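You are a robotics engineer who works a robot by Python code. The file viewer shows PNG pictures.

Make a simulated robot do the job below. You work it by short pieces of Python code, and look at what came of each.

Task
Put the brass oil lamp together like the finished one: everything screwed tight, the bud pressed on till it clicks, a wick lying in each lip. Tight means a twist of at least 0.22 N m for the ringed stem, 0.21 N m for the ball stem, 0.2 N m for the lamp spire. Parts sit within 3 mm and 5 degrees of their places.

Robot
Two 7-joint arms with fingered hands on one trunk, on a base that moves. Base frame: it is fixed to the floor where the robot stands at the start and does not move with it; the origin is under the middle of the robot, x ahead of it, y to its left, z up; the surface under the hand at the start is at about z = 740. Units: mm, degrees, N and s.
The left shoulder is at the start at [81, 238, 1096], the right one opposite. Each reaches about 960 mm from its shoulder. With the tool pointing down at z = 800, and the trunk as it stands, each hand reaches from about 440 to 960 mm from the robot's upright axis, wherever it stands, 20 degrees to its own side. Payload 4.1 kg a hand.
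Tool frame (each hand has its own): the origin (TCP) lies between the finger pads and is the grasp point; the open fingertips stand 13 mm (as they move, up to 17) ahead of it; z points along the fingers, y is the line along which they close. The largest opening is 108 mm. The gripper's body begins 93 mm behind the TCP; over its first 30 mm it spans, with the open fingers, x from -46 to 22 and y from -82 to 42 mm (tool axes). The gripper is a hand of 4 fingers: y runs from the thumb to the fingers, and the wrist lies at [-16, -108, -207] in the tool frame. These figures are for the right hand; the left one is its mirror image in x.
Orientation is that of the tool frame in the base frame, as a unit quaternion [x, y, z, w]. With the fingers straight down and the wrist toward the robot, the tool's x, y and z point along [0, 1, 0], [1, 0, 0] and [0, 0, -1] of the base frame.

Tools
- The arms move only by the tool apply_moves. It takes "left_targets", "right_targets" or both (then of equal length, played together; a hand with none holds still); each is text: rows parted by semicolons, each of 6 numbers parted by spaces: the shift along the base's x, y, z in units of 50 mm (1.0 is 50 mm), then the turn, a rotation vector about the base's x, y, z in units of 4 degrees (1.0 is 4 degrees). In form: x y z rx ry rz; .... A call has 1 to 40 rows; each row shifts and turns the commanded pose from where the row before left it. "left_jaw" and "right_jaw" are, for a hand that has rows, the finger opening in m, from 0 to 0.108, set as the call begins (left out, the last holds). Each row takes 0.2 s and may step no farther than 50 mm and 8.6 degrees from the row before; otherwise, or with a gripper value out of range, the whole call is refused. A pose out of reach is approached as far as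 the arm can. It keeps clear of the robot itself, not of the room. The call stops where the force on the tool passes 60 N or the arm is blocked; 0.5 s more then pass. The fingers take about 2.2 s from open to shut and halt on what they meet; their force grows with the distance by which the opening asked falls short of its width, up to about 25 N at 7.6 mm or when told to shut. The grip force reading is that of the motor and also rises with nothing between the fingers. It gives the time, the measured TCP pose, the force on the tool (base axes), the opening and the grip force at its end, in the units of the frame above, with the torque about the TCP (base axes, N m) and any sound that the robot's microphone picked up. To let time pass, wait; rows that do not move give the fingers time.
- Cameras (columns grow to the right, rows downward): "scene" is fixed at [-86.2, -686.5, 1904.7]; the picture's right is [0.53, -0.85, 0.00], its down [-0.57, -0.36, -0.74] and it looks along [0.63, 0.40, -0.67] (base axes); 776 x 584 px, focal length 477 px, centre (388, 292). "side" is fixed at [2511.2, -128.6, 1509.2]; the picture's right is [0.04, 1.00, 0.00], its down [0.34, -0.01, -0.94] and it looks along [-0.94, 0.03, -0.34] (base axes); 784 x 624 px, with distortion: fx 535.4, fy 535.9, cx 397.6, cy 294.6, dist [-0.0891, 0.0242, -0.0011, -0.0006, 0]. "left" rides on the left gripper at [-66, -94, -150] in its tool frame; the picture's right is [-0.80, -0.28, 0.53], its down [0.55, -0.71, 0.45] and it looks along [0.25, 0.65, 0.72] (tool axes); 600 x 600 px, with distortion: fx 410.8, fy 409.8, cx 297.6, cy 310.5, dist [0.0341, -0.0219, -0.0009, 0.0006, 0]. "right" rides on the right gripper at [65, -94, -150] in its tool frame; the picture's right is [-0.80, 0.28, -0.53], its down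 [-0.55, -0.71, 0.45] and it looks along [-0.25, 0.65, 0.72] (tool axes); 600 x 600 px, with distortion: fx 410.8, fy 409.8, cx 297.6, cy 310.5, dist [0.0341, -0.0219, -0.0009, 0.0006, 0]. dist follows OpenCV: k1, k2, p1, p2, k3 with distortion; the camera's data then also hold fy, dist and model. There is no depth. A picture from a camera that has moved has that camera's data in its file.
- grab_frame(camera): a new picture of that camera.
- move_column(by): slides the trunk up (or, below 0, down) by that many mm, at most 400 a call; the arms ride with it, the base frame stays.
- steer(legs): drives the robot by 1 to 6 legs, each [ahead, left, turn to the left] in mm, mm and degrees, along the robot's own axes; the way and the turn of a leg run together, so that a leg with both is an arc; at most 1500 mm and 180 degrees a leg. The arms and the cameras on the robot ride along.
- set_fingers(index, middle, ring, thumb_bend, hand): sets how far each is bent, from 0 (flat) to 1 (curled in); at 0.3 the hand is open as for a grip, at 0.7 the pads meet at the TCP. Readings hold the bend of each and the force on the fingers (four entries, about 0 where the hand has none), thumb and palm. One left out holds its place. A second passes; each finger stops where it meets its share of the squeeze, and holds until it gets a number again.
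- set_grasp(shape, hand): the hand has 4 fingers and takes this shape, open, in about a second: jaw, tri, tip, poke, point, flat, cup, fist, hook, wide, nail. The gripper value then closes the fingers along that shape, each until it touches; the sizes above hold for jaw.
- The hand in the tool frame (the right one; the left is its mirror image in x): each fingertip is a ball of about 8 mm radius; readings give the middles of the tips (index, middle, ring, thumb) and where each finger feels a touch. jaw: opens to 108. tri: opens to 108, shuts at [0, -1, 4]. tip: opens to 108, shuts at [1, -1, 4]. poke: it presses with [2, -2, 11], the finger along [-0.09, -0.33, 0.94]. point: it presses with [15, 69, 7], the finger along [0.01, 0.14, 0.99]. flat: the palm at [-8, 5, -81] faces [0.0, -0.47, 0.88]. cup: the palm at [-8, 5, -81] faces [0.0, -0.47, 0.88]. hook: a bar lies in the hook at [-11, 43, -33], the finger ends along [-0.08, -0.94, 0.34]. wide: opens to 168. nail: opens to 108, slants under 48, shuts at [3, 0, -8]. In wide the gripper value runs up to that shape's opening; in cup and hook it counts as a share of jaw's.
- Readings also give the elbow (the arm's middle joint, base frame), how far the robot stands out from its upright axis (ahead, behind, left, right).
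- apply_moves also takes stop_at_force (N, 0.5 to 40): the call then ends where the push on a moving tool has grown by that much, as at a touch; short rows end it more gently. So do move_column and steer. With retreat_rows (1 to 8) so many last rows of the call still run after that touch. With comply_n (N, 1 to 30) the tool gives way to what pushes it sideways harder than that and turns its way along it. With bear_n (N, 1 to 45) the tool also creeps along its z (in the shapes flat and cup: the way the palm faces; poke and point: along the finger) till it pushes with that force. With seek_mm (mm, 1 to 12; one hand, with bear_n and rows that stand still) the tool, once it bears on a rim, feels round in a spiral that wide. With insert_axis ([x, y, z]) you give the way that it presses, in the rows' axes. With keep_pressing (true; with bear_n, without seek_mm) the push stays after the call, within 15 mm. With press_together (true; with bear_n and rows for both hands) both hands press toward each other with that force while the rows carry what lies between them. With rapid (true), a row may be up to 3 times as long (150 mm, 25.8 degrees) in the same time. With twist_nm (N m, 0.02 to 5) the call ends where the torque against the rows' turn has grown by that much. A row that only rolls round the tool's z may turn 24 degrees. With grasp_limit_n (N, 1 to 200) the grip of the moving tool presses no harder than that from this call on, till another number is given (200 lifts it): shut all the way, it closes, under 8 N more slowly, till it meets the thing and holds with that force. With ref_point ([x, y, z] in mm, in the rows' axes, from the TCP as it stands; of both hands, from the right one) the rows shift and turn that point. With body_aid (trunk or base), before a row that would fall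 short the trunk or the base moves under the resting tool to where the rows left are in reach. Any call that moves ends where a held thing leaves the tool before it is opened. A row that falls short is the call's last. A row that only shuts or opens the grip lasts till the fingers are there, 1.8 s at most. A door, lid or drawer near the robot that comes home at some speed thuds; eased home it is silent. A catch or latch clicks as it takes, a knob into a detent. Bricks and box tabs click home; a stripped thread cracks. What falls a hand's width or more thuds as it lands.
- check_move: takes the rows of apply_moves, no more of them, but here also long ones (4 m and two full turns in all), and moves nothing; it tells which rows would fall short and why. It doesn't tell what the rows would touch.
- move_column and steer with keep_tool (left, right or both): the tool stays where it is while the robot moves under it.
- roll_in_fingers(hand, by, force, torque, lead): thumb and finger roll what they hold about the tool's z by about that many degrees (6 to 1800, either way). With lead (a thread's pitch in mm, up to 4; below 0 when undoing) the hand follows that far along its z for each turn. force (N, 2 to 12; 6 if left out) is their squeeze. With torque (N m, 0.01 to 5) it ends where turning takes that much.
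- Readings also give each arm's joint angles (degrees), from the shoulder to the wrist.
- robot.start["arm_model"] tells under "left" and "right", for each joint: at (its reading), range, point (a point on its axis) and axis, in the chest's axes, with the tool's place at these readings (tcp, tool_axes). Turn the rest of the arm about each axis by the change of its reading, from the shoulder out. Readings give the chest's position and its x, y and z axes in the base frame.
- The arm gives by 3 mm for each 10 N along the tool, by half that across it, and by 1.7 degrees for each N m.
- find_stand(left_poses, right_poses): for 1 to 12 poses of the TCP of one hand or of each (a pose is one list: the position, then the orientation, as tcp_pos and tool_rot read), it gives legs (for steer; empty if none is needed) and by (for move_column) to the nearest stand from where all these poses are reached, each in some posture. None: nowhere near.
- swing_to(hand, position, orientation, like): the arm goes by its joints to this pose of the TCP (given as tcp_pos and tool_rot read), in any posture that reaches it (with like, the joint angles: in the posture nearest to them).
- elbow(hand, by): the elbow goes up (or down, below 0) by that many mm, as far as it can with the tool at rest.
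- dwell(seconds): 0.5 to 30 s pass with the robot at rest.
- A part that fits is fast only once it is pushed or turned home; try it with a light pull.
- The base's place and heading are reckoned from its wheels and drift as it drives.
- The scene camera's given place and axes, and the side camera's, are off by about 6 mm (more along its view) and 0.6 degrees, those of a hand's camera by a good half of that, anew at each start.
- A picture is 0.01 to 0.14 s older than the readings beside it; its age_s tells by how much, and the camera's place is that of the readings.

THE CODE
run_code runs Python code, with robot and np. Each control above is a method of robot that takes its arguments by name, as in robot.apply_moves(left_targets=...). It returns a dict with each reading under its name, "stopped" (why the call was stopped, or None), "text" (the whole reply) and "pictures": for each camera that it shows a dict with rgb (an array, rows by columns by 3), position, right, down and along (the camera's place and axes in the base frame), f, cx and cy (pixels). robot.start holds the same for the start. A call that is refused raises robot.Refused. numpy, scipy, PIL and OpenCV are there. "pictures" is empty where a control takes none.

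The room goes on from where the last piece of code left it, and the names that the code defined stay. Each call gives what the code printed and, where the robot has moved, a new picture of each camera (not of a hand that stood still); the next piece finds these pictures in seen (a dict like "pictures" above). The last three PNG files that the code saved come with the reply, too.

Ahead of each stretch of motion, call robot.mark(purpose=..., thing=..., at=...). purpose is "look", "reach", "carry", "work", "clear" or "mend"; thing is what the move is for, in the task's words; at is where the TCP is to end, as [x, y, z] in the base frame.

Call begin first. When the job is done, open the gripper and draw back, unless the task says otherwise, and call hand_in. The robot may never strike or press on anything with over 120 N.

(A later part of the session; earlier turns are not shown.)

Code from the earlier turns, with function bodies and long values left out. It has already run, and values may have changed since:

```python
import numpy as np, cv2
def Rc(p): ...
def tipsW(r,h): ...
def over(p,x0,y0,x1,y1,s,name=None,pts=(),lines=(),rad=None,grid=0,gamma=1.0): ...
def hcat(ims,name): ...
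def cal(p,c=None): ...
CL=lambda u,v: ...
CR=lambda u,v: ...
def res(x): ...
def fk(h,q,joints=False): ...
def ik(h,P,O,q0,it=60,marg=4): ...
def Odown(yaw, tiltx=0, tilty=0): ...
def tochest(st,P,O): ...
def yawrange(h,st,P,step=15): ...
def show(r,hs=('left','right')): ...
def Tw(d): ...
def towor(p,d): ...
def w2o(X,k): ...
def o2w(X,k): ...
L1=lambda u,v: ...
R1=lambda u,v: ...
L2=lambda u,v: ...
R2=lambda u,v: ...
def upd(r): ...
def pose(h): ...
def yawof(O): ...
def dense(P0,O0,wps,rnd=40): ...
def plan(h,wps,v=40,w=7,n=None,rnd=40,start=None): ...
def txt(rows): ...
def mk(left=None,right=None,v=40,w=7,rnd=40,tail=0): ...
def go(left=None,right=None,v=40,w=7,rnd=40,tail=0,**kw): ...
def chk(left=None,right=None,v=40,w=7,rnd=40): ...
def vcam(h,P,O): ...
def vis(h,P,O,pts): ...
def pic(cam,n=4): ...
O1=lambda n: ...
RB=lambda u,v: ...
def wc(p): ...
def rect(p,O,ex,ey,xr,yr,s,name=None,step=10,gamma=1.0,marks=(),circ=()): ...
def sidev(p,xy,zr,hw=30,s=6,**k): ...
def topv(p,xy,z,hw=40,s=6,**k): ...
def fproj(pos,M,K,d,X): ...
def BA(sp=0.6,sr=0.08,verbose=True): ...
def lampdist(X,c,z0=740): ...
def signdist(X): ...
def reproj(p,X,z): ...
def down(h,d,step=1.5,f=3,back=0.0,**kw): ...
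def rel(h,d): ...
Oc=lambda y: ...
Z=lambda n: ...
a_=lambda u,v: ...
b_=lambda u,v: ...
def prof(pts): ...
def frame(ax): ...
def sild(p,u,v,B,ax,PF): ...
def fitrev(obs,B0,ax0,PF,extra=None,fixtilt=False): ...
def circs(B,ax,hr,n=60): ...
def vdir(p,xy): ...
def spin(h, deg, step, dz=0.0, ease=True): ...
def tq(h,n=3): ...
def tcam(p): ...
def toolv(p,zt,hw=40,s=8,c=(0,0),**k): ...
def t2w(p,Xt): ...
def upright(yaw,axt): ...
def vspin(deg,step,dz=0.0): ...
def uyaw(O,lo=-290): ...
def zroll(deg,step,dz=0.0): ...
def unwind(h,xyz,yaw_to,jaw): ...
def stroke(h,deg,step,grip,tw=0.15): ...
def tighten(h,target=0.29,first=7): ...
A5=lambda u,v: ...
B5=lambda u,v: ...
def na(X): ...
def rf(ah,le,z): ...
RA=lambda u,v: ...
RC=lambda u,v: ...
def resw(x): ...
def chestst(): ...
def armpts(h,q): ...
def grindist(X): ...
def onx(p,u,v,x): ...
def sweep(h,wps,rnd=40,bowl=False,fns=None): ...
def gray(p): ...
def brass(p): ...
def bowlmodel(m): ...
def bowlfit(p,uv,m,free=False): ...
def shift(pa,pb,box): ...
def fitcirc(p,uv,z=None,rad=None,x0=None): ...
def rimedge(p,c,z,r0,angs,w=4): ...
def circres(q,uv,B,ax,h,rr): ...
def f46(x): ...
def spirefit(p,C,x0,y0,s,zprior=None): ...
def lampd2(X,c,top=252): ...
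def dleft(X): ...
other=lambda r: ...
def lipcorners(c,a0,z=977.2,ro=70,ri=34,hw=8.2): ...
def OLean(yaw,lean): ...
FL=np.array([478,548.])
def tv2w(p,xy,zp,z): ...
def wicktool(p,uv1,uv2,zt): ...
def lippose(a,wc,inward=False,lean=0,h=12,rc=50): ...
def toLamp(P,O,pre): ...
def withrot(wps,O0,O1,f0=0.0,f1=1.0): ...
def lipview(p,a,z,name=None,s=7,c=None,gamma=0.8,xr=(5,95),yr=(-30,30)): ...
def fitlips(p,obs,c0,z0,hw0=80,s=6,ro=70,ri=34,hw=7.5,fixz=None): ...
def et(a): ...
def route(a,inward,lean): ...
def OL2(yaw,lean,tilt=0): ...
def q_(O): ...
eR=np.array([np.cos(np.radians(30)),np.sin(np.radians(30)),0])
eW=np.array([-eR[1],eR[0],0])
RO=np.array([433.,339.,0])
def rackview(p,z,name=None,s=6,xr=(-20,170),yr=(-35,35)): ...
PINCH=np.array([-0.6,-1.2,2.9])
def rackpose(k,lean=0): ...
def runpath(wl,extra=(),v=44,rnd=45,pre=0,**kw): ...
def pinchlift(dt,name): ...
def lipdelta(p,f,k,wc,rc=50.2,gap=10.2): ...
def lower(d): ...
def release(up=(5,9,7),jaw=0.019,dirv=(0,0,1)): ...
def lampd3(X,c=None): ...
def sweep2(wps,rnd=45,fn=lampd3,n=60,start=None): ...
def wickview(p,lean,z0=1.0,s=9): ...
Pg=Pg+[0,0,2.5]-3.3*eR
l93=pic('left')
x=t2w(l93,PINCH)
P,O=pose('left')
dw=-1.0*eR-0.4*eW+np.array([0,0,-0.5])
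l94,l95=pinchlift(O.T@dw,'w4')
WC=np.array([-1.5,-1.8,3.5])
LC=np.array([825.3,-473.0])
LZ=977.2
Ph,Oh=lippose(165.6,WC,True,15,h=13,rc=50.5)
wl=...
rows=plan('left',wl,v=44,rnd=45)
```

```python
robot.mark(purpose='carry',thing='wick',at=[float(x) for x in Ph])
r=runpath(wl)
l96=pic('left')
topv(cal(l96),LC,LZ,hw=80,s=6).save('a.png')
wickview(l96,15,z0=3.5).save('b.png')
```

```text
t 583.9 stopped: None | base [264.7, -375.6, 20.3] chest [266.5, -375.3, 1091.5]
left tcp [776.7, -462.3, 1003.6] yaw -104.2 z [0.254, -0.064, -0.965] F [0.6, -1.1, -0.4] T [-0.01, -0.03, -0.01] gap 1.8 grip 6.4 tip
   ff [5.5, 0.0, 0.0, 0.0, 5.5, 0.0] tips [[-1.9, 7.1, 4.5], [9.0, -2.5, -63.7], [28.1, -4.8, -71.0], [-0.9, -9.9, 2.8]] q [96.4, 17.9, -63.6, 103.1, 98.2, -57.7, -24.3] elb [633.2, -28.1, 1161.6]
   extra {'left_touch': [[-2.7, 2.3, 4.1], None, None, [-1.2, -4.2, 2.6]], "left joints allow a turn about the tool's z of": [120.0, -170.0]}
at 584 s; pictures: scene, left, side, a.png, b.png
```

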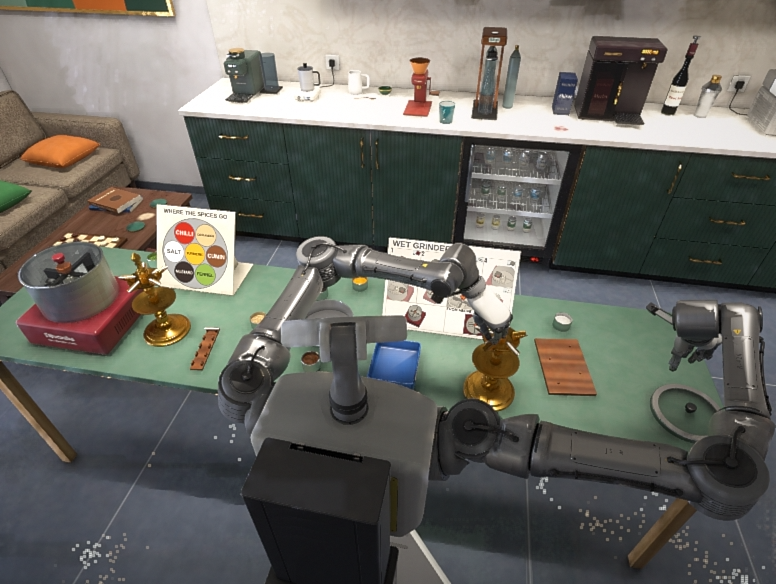

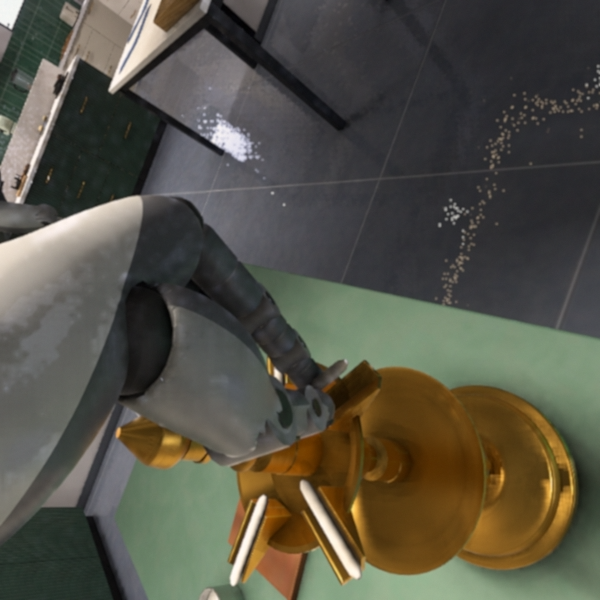

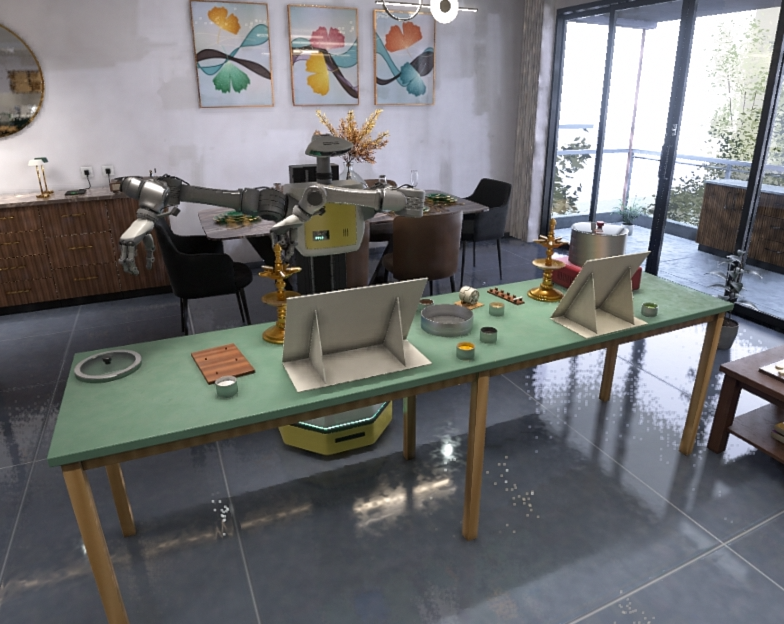

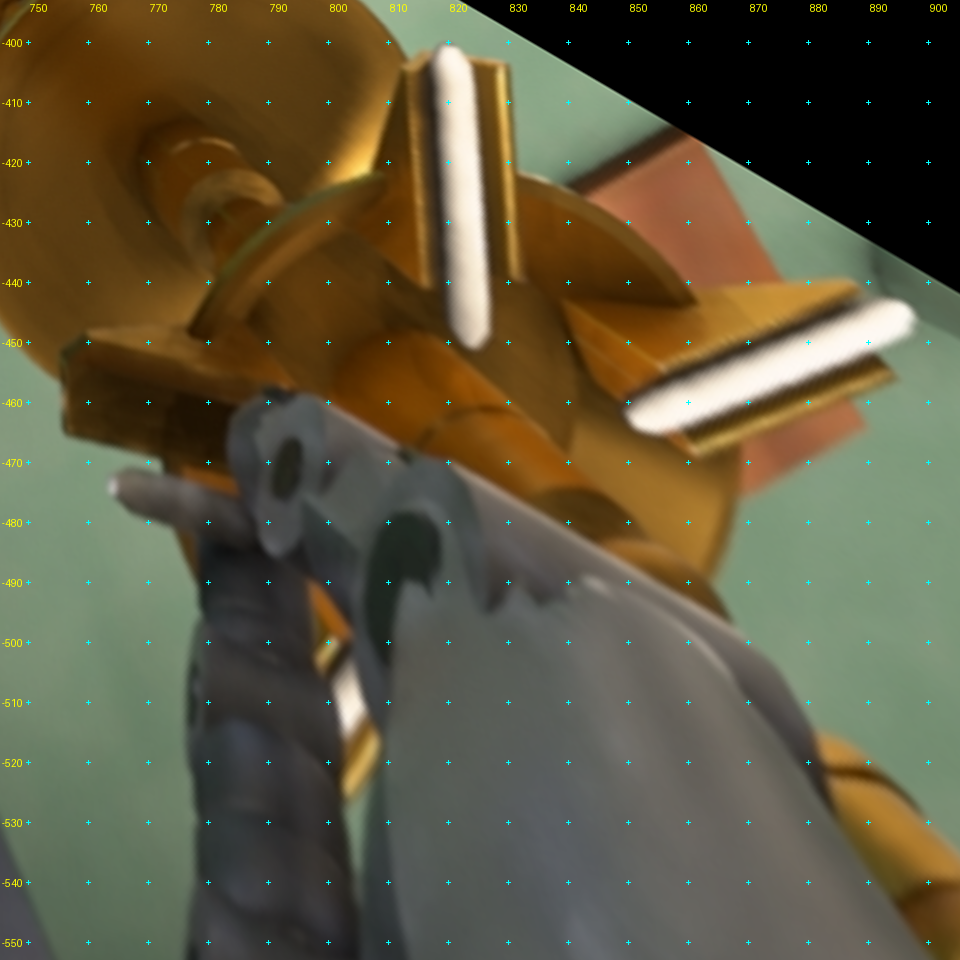

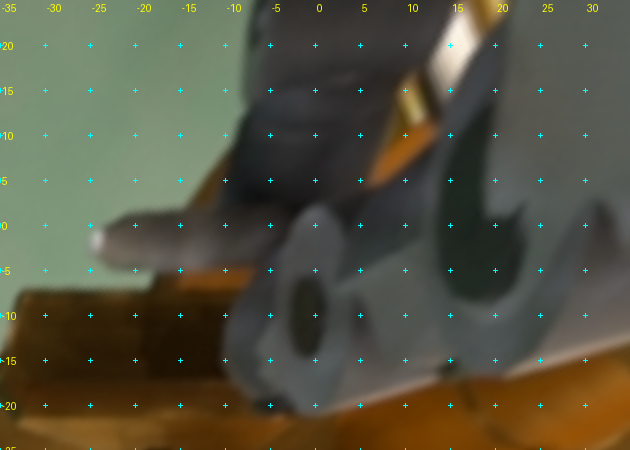

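```python
obs=[(0,'o',1,(407,66)),(0,'o',-1,(507,64)),(0,'i',1,(422,286)),(0,'i',-1,(520,279)),
(4,'o',1,(856,286)),(4,'o',-1,(894,377)),(4,'i',1,(658,363)),(4,'i',-1,(697,452)),
(1,'o',-1,(88,338)),(1,'o',1,(66,431))]
f=fitlips(l96,obs,LC,LZ)
d=lipdelta(l96,f,1,WC,rc=50.3,gap=11.2)
lipview(cal(l96),f[3],f[2]-0.9,c=f[:2],s=14,xr=(15,85),yr=(-18,18)).save('a.png')
lipview(cal(l96),f[3]+288,f[2]-0.9,c=f[:2],s=14,xr=(15,85),yr=(-18,18)).save('b.png')
lipview(cal(l96),f[3]+72,f[2],c=f[:2],s=14,xr=(15,85),yr=(-18,25)).save('c.png')
```

```text
[ 825.7 -473.7  977.7   93.8   34.3    8.1] rms 0.59
wick [ 777.8 -460.3 1000.5] tip z 1000.5 delta [ -0.8  -1.1 -11.5] radial 0.5 lateral 1.2 tool x dir -14.0
at 584 s; pictures: a.png, b.png, c.png
```

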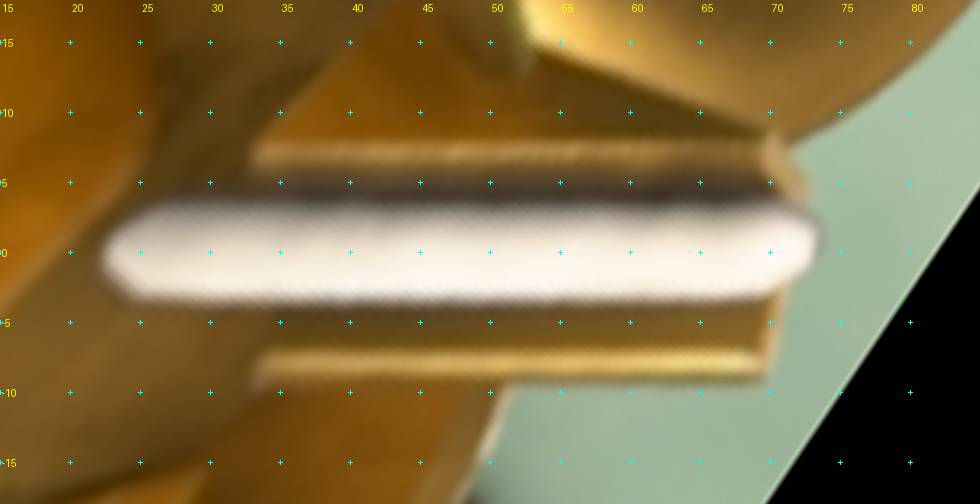

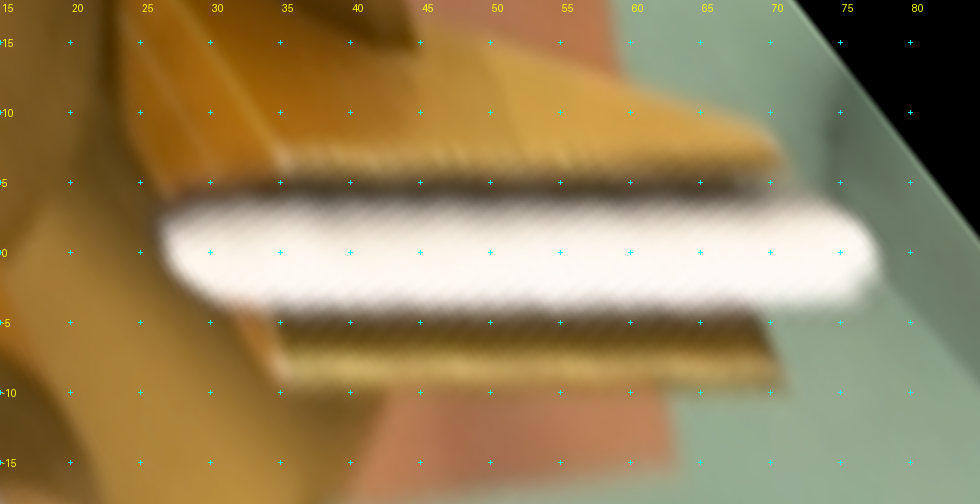

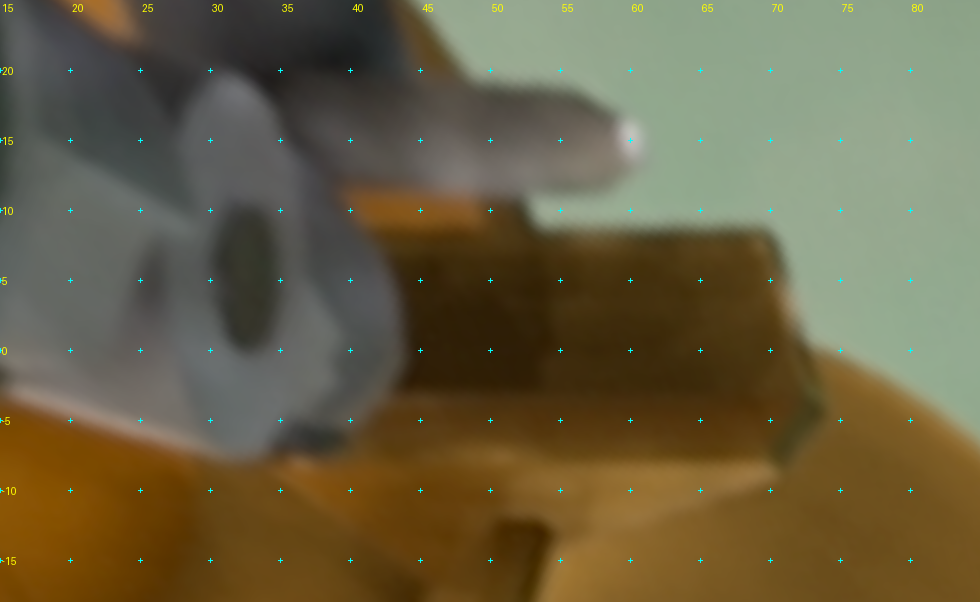

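```python
WC=np.array([-1.3,-1.5,3.5])
d=lipdelta(l96,f,1,WC,rc=50.2,gap=11.0)
r=lower(d)
l97=pic('left')
topv(cal(l97),LC,LZ,hw=80,s=6).save('a.png')
wickview(l97,15,z0=3.5).save('b.png')
```

```text
wick [ 777.9 -460.6 1000.5] tip z 1000.5 delta [ -0.9  -0.7 -11.7] radial 0.6 lateral 0.9 tool x dir -14.0
t 585.2 stopped: None | base [264.7, -375.5, 20.3] chest [266.5, -375.2, 1091.5]
left tcp [776.7, -462.9, 990.1] yaw -104.2 z [0.254, -0.064, -0.965] F [-0.1, 0.4, 0.5] T [0.01, 0.02, 0.0] gap 0.5 grip 5.9 tip
   ff [5.9, 0.0, 0.0, 0.0, 5.9, 0.0] tips [[-1.9, 7.1, 4.5], [9.0, -2.5, -63.7], [28.1, -4.8, -71.0], [-0.9, -9.9, 2.8]] q [95.4, 17.7, -64.6, 103.6, 96.9, -57.0, -24.0] elb [636.5, -26.5, 1157.0]
   extra {'left_touch': [[-2.4, 2.0, 3.6], None, None, [-0.8, -3.7, 2.1]], "left joints allow a turn about the tool's z of": [130.0, -170.0]}
at 589 s; pictures: scene, left, side, a.png, b.png
```

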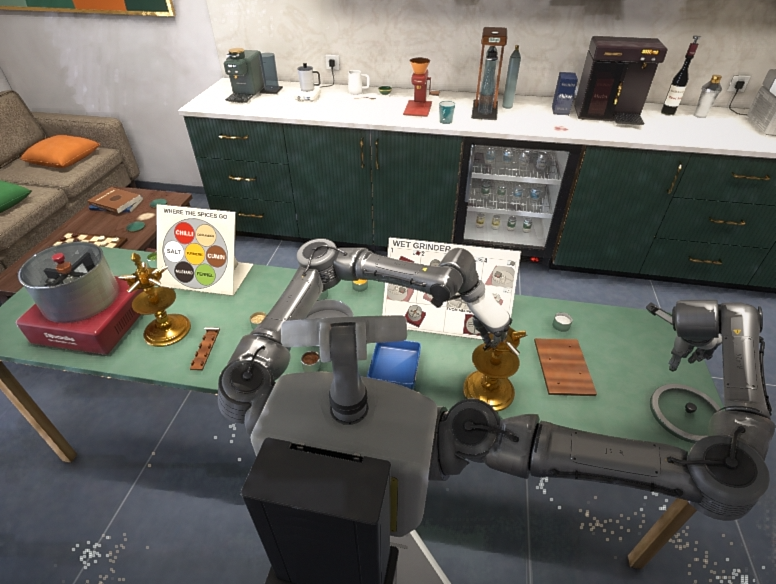

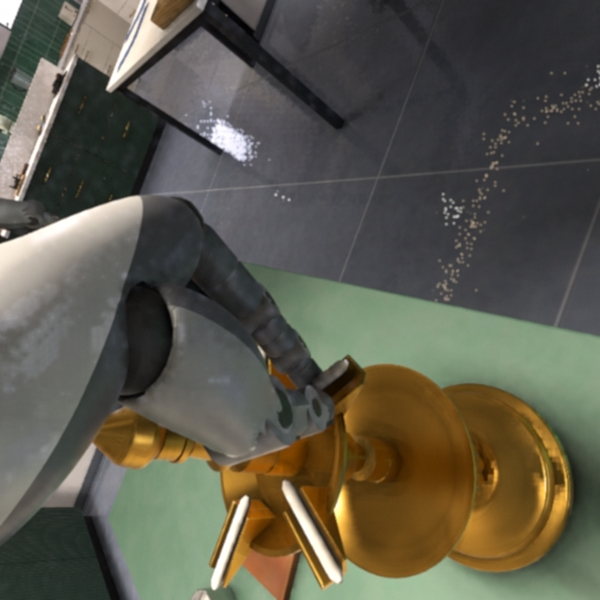

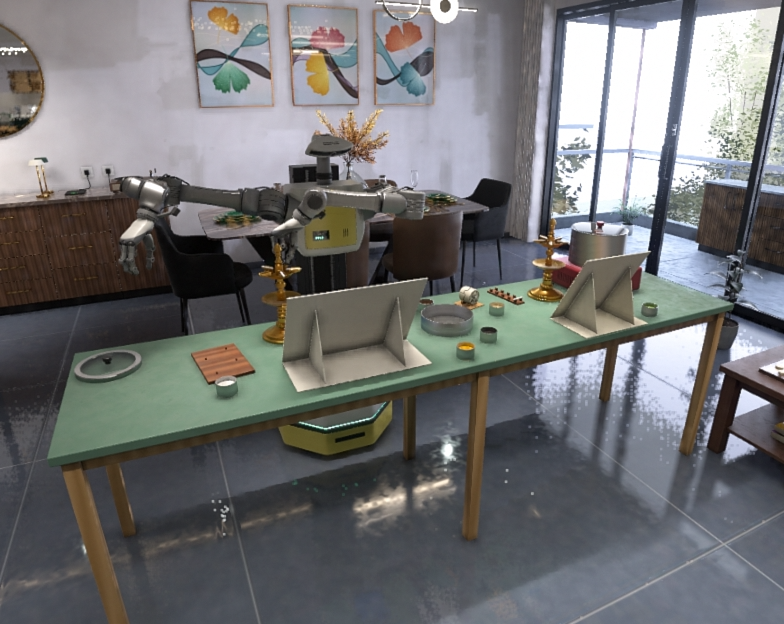

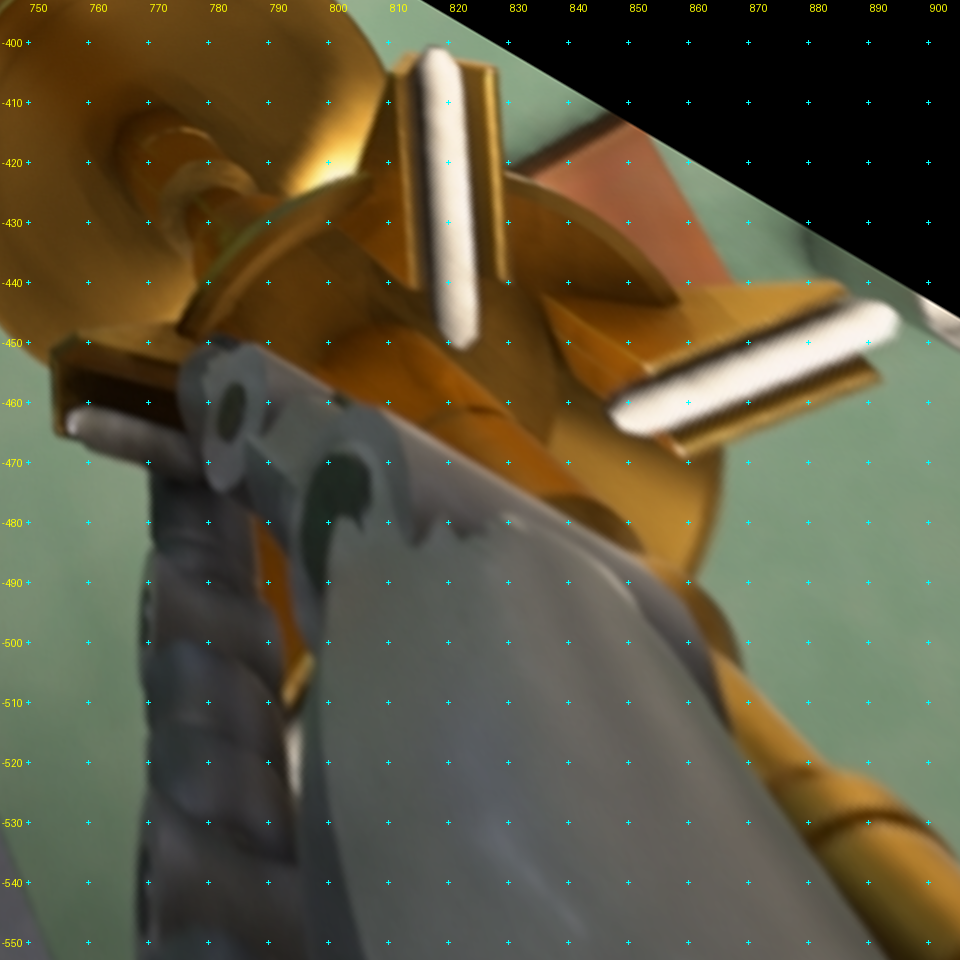

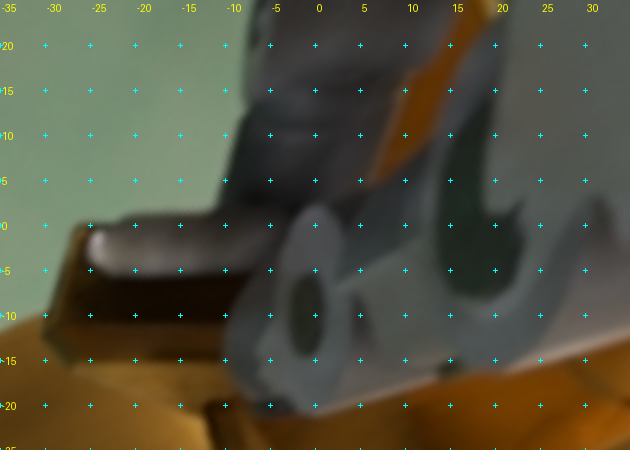

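```python
obs=[(0,'o',1,(396,69)),(0,'o',-1,(495,68)),(0,'i',1,(410,288)),(0,'i',-1,(507,280)),
(4,'o',1,(842,288)),(4,'o',-1,(880,379)),(4,'i',1,(645,364)),(4,'i',-1,(683,454)),
(1,'o',-1,(79,340)),(1,'o',1,(57,432))]
f=fitlips(l97,obs,LC,LZ)
WC=np.array([-1.4,-1.7,3.3])
d=lipdelta(l97,f,1,WC,rc=50.2,gap=11.0)
```

```text
[ 824.5 -474.7  976.8   93.8   34.3    8.1] rms 0.61
wick [ 776.2 -461.4  987.7] tip z 987.4 delta [-0.4 -1.   0.3] radial 0.1 lateral 1.0 tool x dir -14.2
at 589 s; pictures: none, as the robot has not moved
```

```python
r=release()
l98=pic('left')
topv(cal(l98),LC,LZ,hw=80,s=6).save('a.png')
```

```text
t 592.9 stopped: None | base [264.7, -375.5, 20.3] chest [266.4, -375.3, 1091.5]
left tcp [776.7, -462.7, 1014.2] yaw -104.2 z [0.254, -0.064, -0.965] F [-1.0, -0.2, -1.3] T [0.02, -0.02, 0.0] gap 18.1 grip 0.0 tip
   ff [0.1, 0.1, 0.0, 0.1, 0.0, 0.1] tips [[-0.6, 18.0, 4.8], [10.2, -4.3, -51.3], [26.3, -6.2, -60.6], [0.6, -18.3, 2.7]] q [96.9, 17.9, -62.6, 102.7, 98.9, -58.6, -24.3] elb [633.6, -29.9, 1167.0]
   extra {"left joints allow a turn about the tool's z of": [110.0, -170.0]}
[]
at 593 s; pictures: scene, left, side, a.png
```

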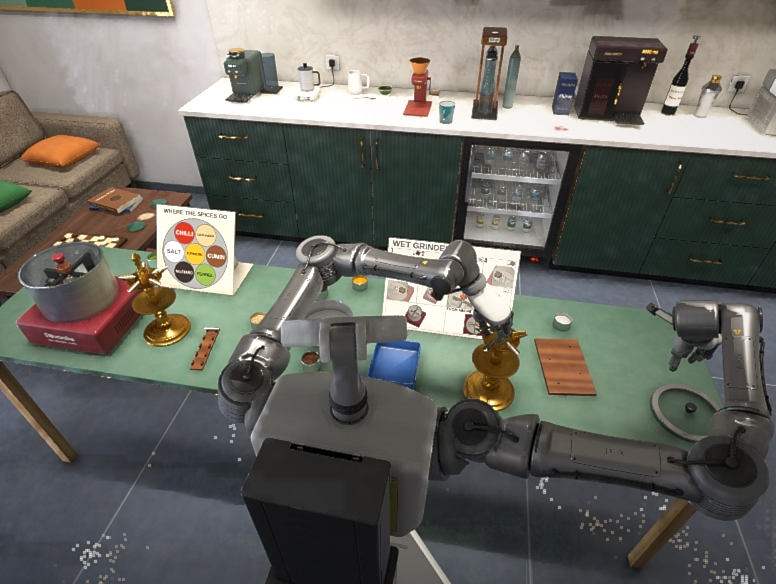

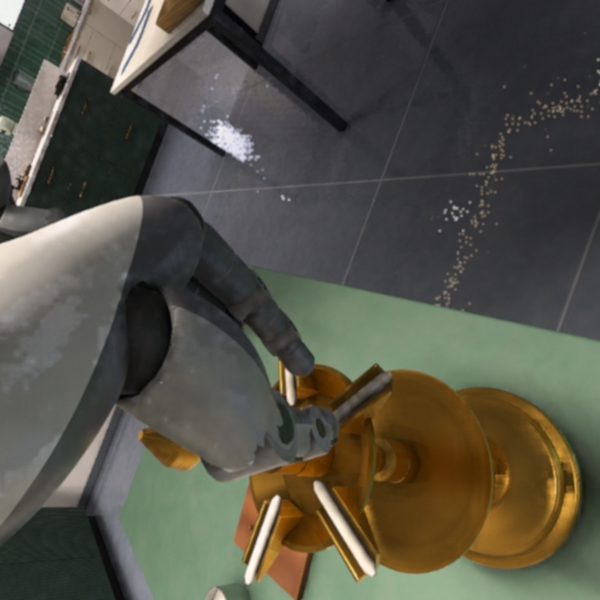

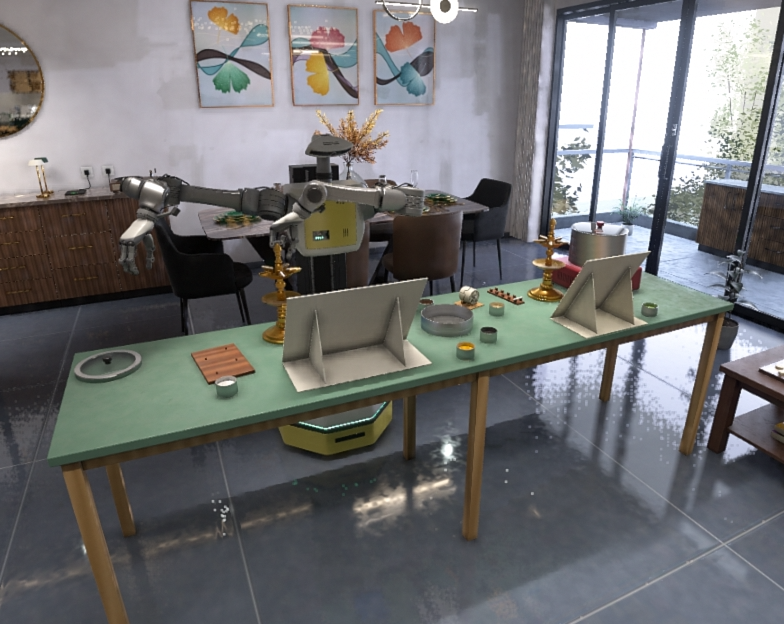

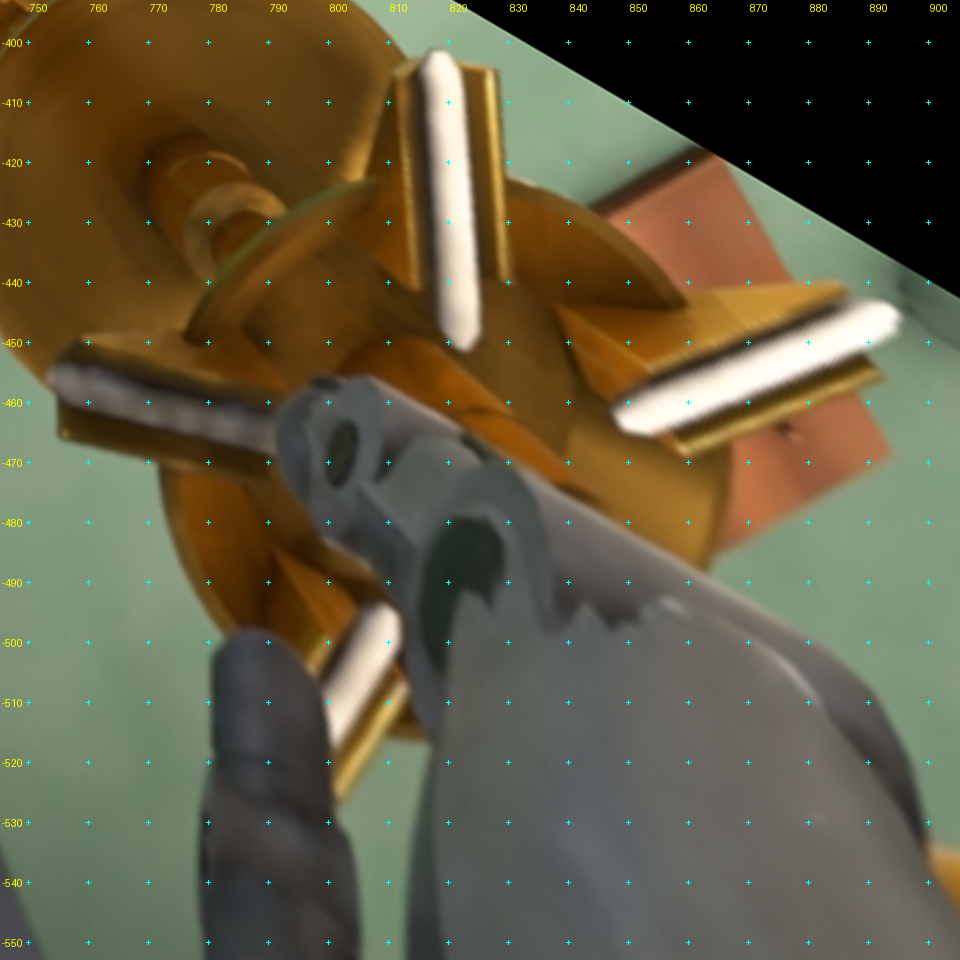

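```python
obs=[(0,'o',1,(397,72)),(0,'o',-1,(495,70)),(0,'i',1,(411,289)),(0,'i',-1,(508,281)),
(4,'o',1,(843,288)),(4,'o',-1,(881,378)),(4,'i',1,(647,364)),(4,'i',-1,(686,453)),
(1,'o',-1,(84,341)),(1,'o',1,(61,434))]
f=fitlips(l98,obs,LC,LZ)
lipview(cal(l98),f[3]+72,f[2]-0.9,c=f[:2],s=14,xr=(15,85),yr=(-18,18)).save('a.png')
lipview(cal(l98),f[3]+144,f[2]-0.9,c=f[:2],s=14,xr=(15,85),yr=(-18,18)).save('b.png')
Pg,Og=rackpose(4,15); Pg=Pg+[0,0,2.5]-4.0*eR-0.4*eW; print(Pg)
wl=[((760,-452,1040),OLean(-104,15)),((748,-380,1048),OLean(-95,15)),((750,-80,1030),OLean(-50,15)),((690,215,975),OLean(5,15)),((592,375,890),Og),(Pg+[10,-6,80],Og),(Pg+[0,0,16],Og)]
sweep2(wl); print('--'); sweep2(wl,fn=lambda X:lampdist(X,FL))
rows=plan('left',wl,v=44,rnd=45); print(len(rows)); print(robot.check_move(left_targets=txt(rows))['text'][:300])
```

```text
[ 825.6 -475.4  975.8   94.    34.4    8.1] rms 0.58
[554.3 410.  764.9]
[777, -463, 1014] tips 21 hand 19 (29, 22, -44)
[768, -457, 1028] tips 35 hand 32 (29, 22, -44)
[762, -445, 1035] tips 42 hand 39 (29, 22, -44)
--

27
every row is in reach
left fingertips at the last pose, as now bent (base frame): [[569.0, 420.0, 774.0], [552.0, 405.0, 831.0], [543.0, 416.0, 844.0], [537.0, 403.0, 776.0]]
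at 593 s; pictures: scene, side, a.png, b.png
```

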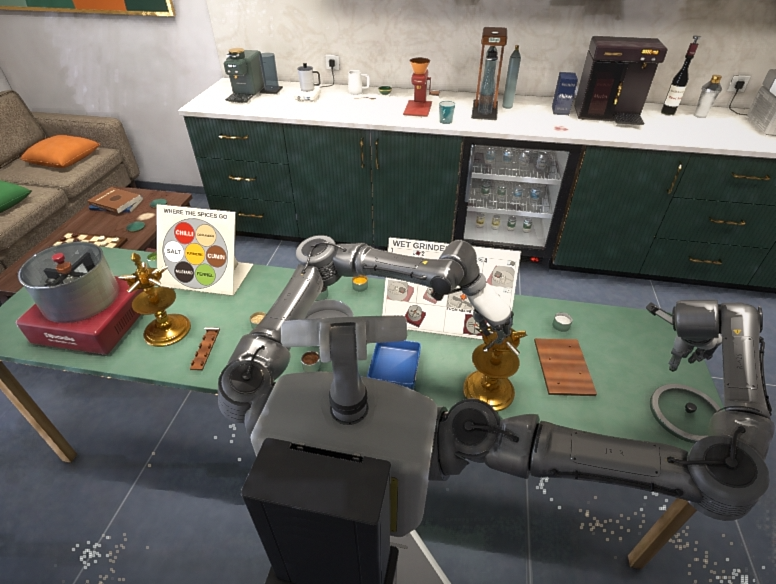

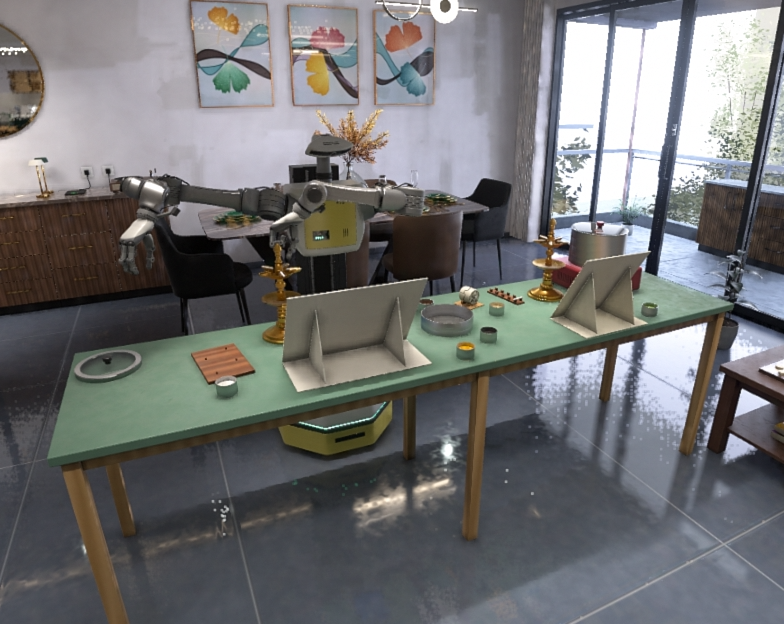

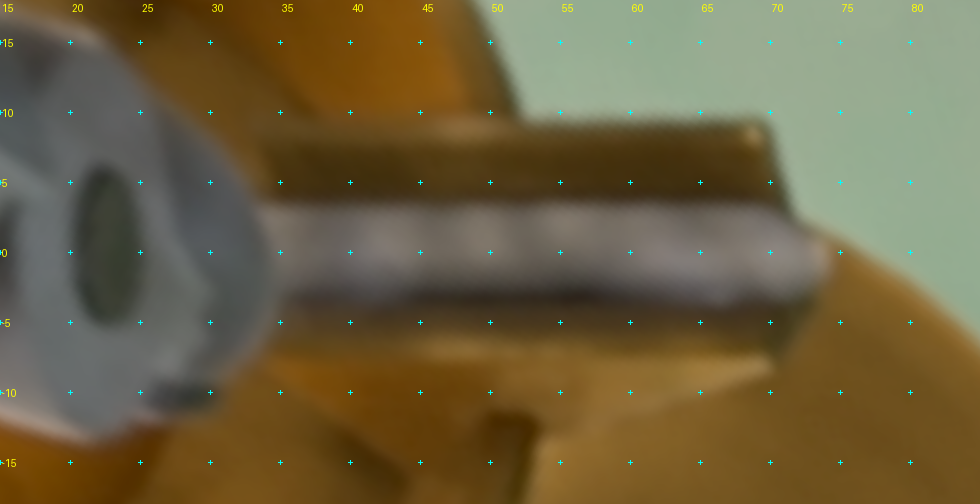

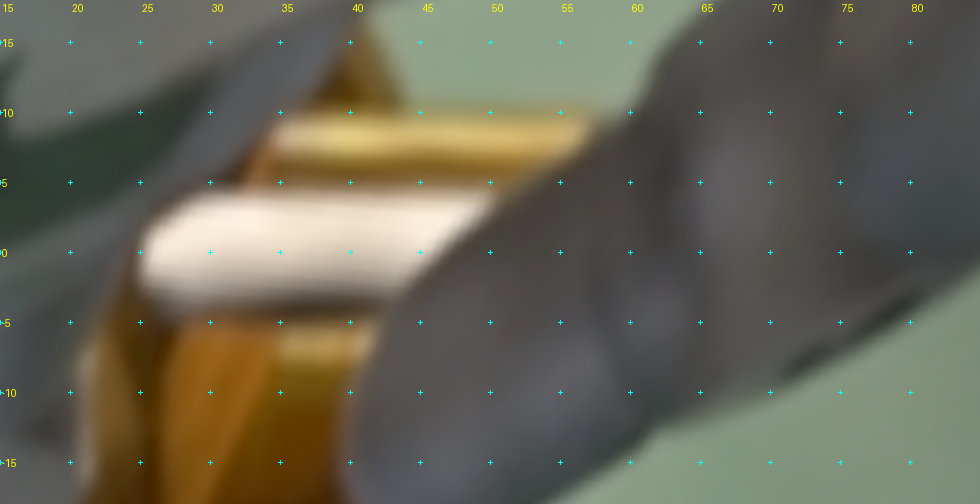

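```python
robot.mark(purpose='reach',thing='wick',at=[float(x) for x in Pg])
r=runpath(wl,extra=[[0,0,-7],[0,0,-5.5],[0,0,-3.5]],left_jaw=0.019)
l99=pic('left')
x=t2w(l99,PINCH); print('pinch',np.round(x,1),'eR %.1f eW %.1f'%((x-np.array([RO[0],RO[1],0]))@eR,(x-np.array([RO[0],RO[1],0]))@eW))
rackview(l99,759.4,s=9,xr=(80,180)).save('a.png')
wickview(l99,15,z0=2.9).save('b.png')
```

```text
t 599.8 stopped: None | base [264.7, -375.5, 20.3] chest [263.6, -372.0, 1093.9]
left tcp [553.1, 411.6, 762.1] yaw 30.0 z [-0.133, 0.221, -0.966] F [0.1, -0.1, 0.3] T [0.0, -0.01, -0.02] gap 18.1 grip 0.0 tip
   ff [0.0, 0.0, 0.0, 0.0, 0.0, 0.0] tips [[-0.6, 18.0, 4.8], [10.2, -4.3, -51.3], [26.3, -6.2, -60.6], [0.6, -18.3, 2.7]] q [39.0, 96.9, -76.7, 106.3, 32.5, -35.2, 67.7] elb [191.1, 253.2, 1140.4]
   extra {"left joints allow a turn about the tool's z of": [20.0, -130.0]}
pinch [552.6 409.6 760. ] eR 138.9 eW 1.4
at 600 s; pictures: scene, left, side, a.png, b.png
```

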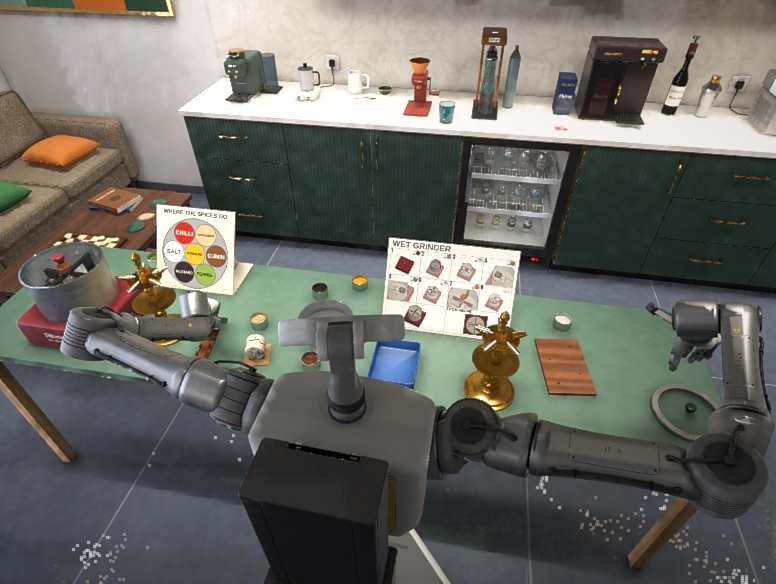

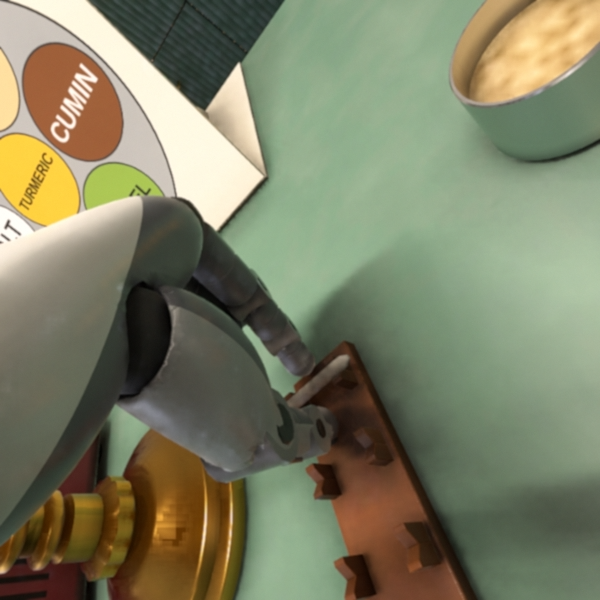

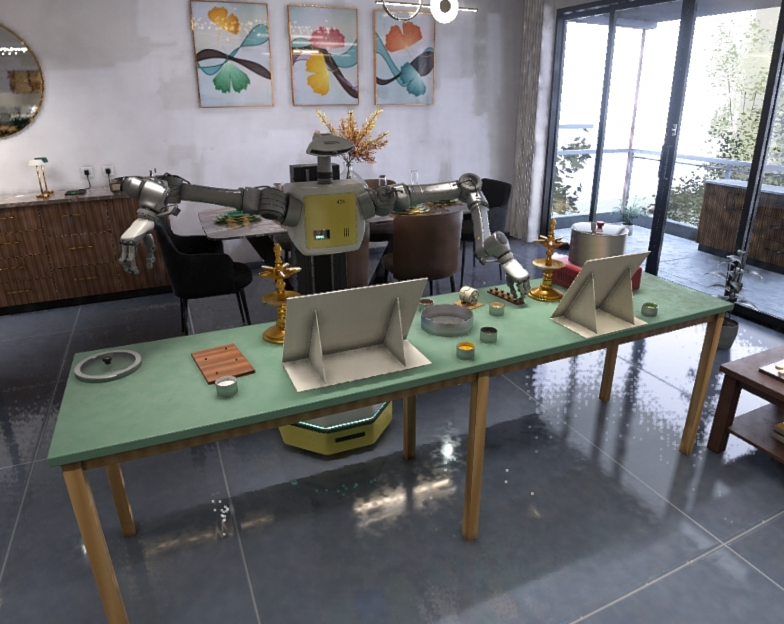

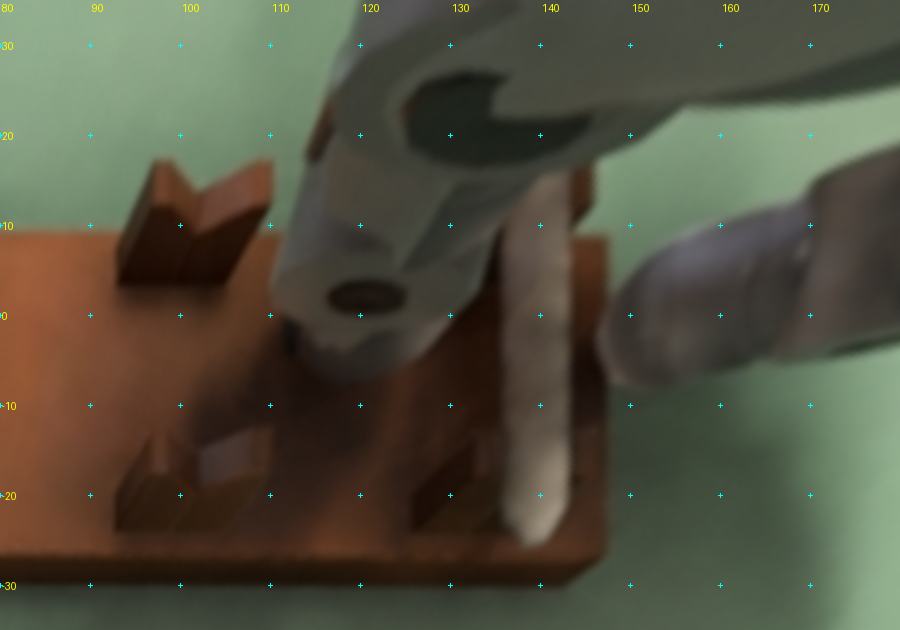

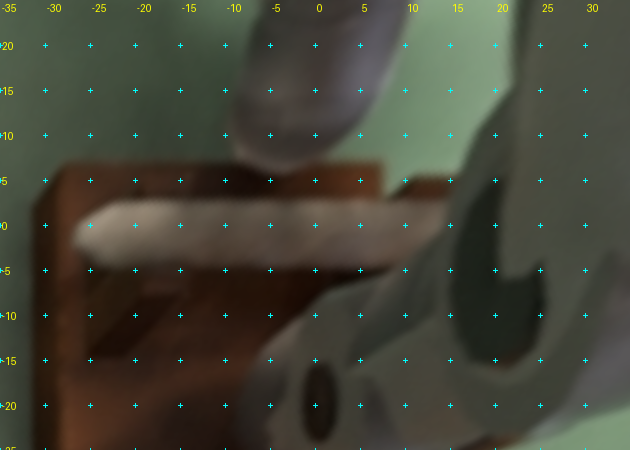

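```python
P,O=pose('left'); dw=0.6*eR-1.4*eW+np.array([0,0,-0.2])
l100,l101=pinchlift(O.T@dw,'w5')
wickview(l101,15,z0=3.2).save('a.png')
```

```text
t 601.9 stopped: None | base [264.7, -375.5, 20.3] chest [263.6, -372.1, 1093.9]
left tcp [553.6, 409.9, 762.5] yaw 30.0 z [-0.133, 0.221, -0.966] F [0.2, 1.0, 0.2] T [-0.01, 0.0, 0.02] gap 4.1 grip 5.8 tip
   ff [3.4, 0.1, 0.0, 0.0, 3.7, 0.0] tips [[-1.3, 9.3, 4.1], [8.9, -4.0, -56.1], [26.7, -6.5, -63.9], [-2.1, -5.7, 2.2]] q [39.1, 96.7, -76.6, 106.4, 32.5, -35.5, 67.7] elb [192.2, 254.4, 1137.9]
   extra {'left_mean force': [0.1, 0.04, 0.01], 'left_touch': [[-1.3, 4.6, -1.0], None, None, [-0.5, 0.4, -1.5]], 'right_mean force': [0.11, 0.11, -0.05], "left joints allow a turn about the tool's z of": [20.0, -130.0]}
t 603.1 stopped: None | base [264.7, -375.5, 20.3] chest [263.6, -372.1, 1093.9]
left tcp [554.7, 409.1, 784.7] yaw 30.0 z [-0.133, 0.221, -0.966] F [-0.8, -0.4, 0.3] T [-0.01, 0.01, 0.02] gap 3.7 grip 6.1 tip
   ff [3.7, 0.0, 0.0, 0.0, 3.9, 0.0] tips [[-1.3, 9.3, 4.1], [9.0, -3.1, -61.8], [26.6, -5.5, -69.8], [-2.1, -5.7, 2.2]] q [40.8, 98.8, -76.0, 108.3, 36.0, -36.6, 65.0] elb [185.3, 255.0, 1155.2]
   extra {'left_touch': [[-1.1, 4.9, -1.2], None, None, [-0.3, 0.3, -1.1]], "left joints allow a turn about the tool's z of": [20.0, -130.0]}
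at 603 s; pictures: scene, left, side, a.png
```

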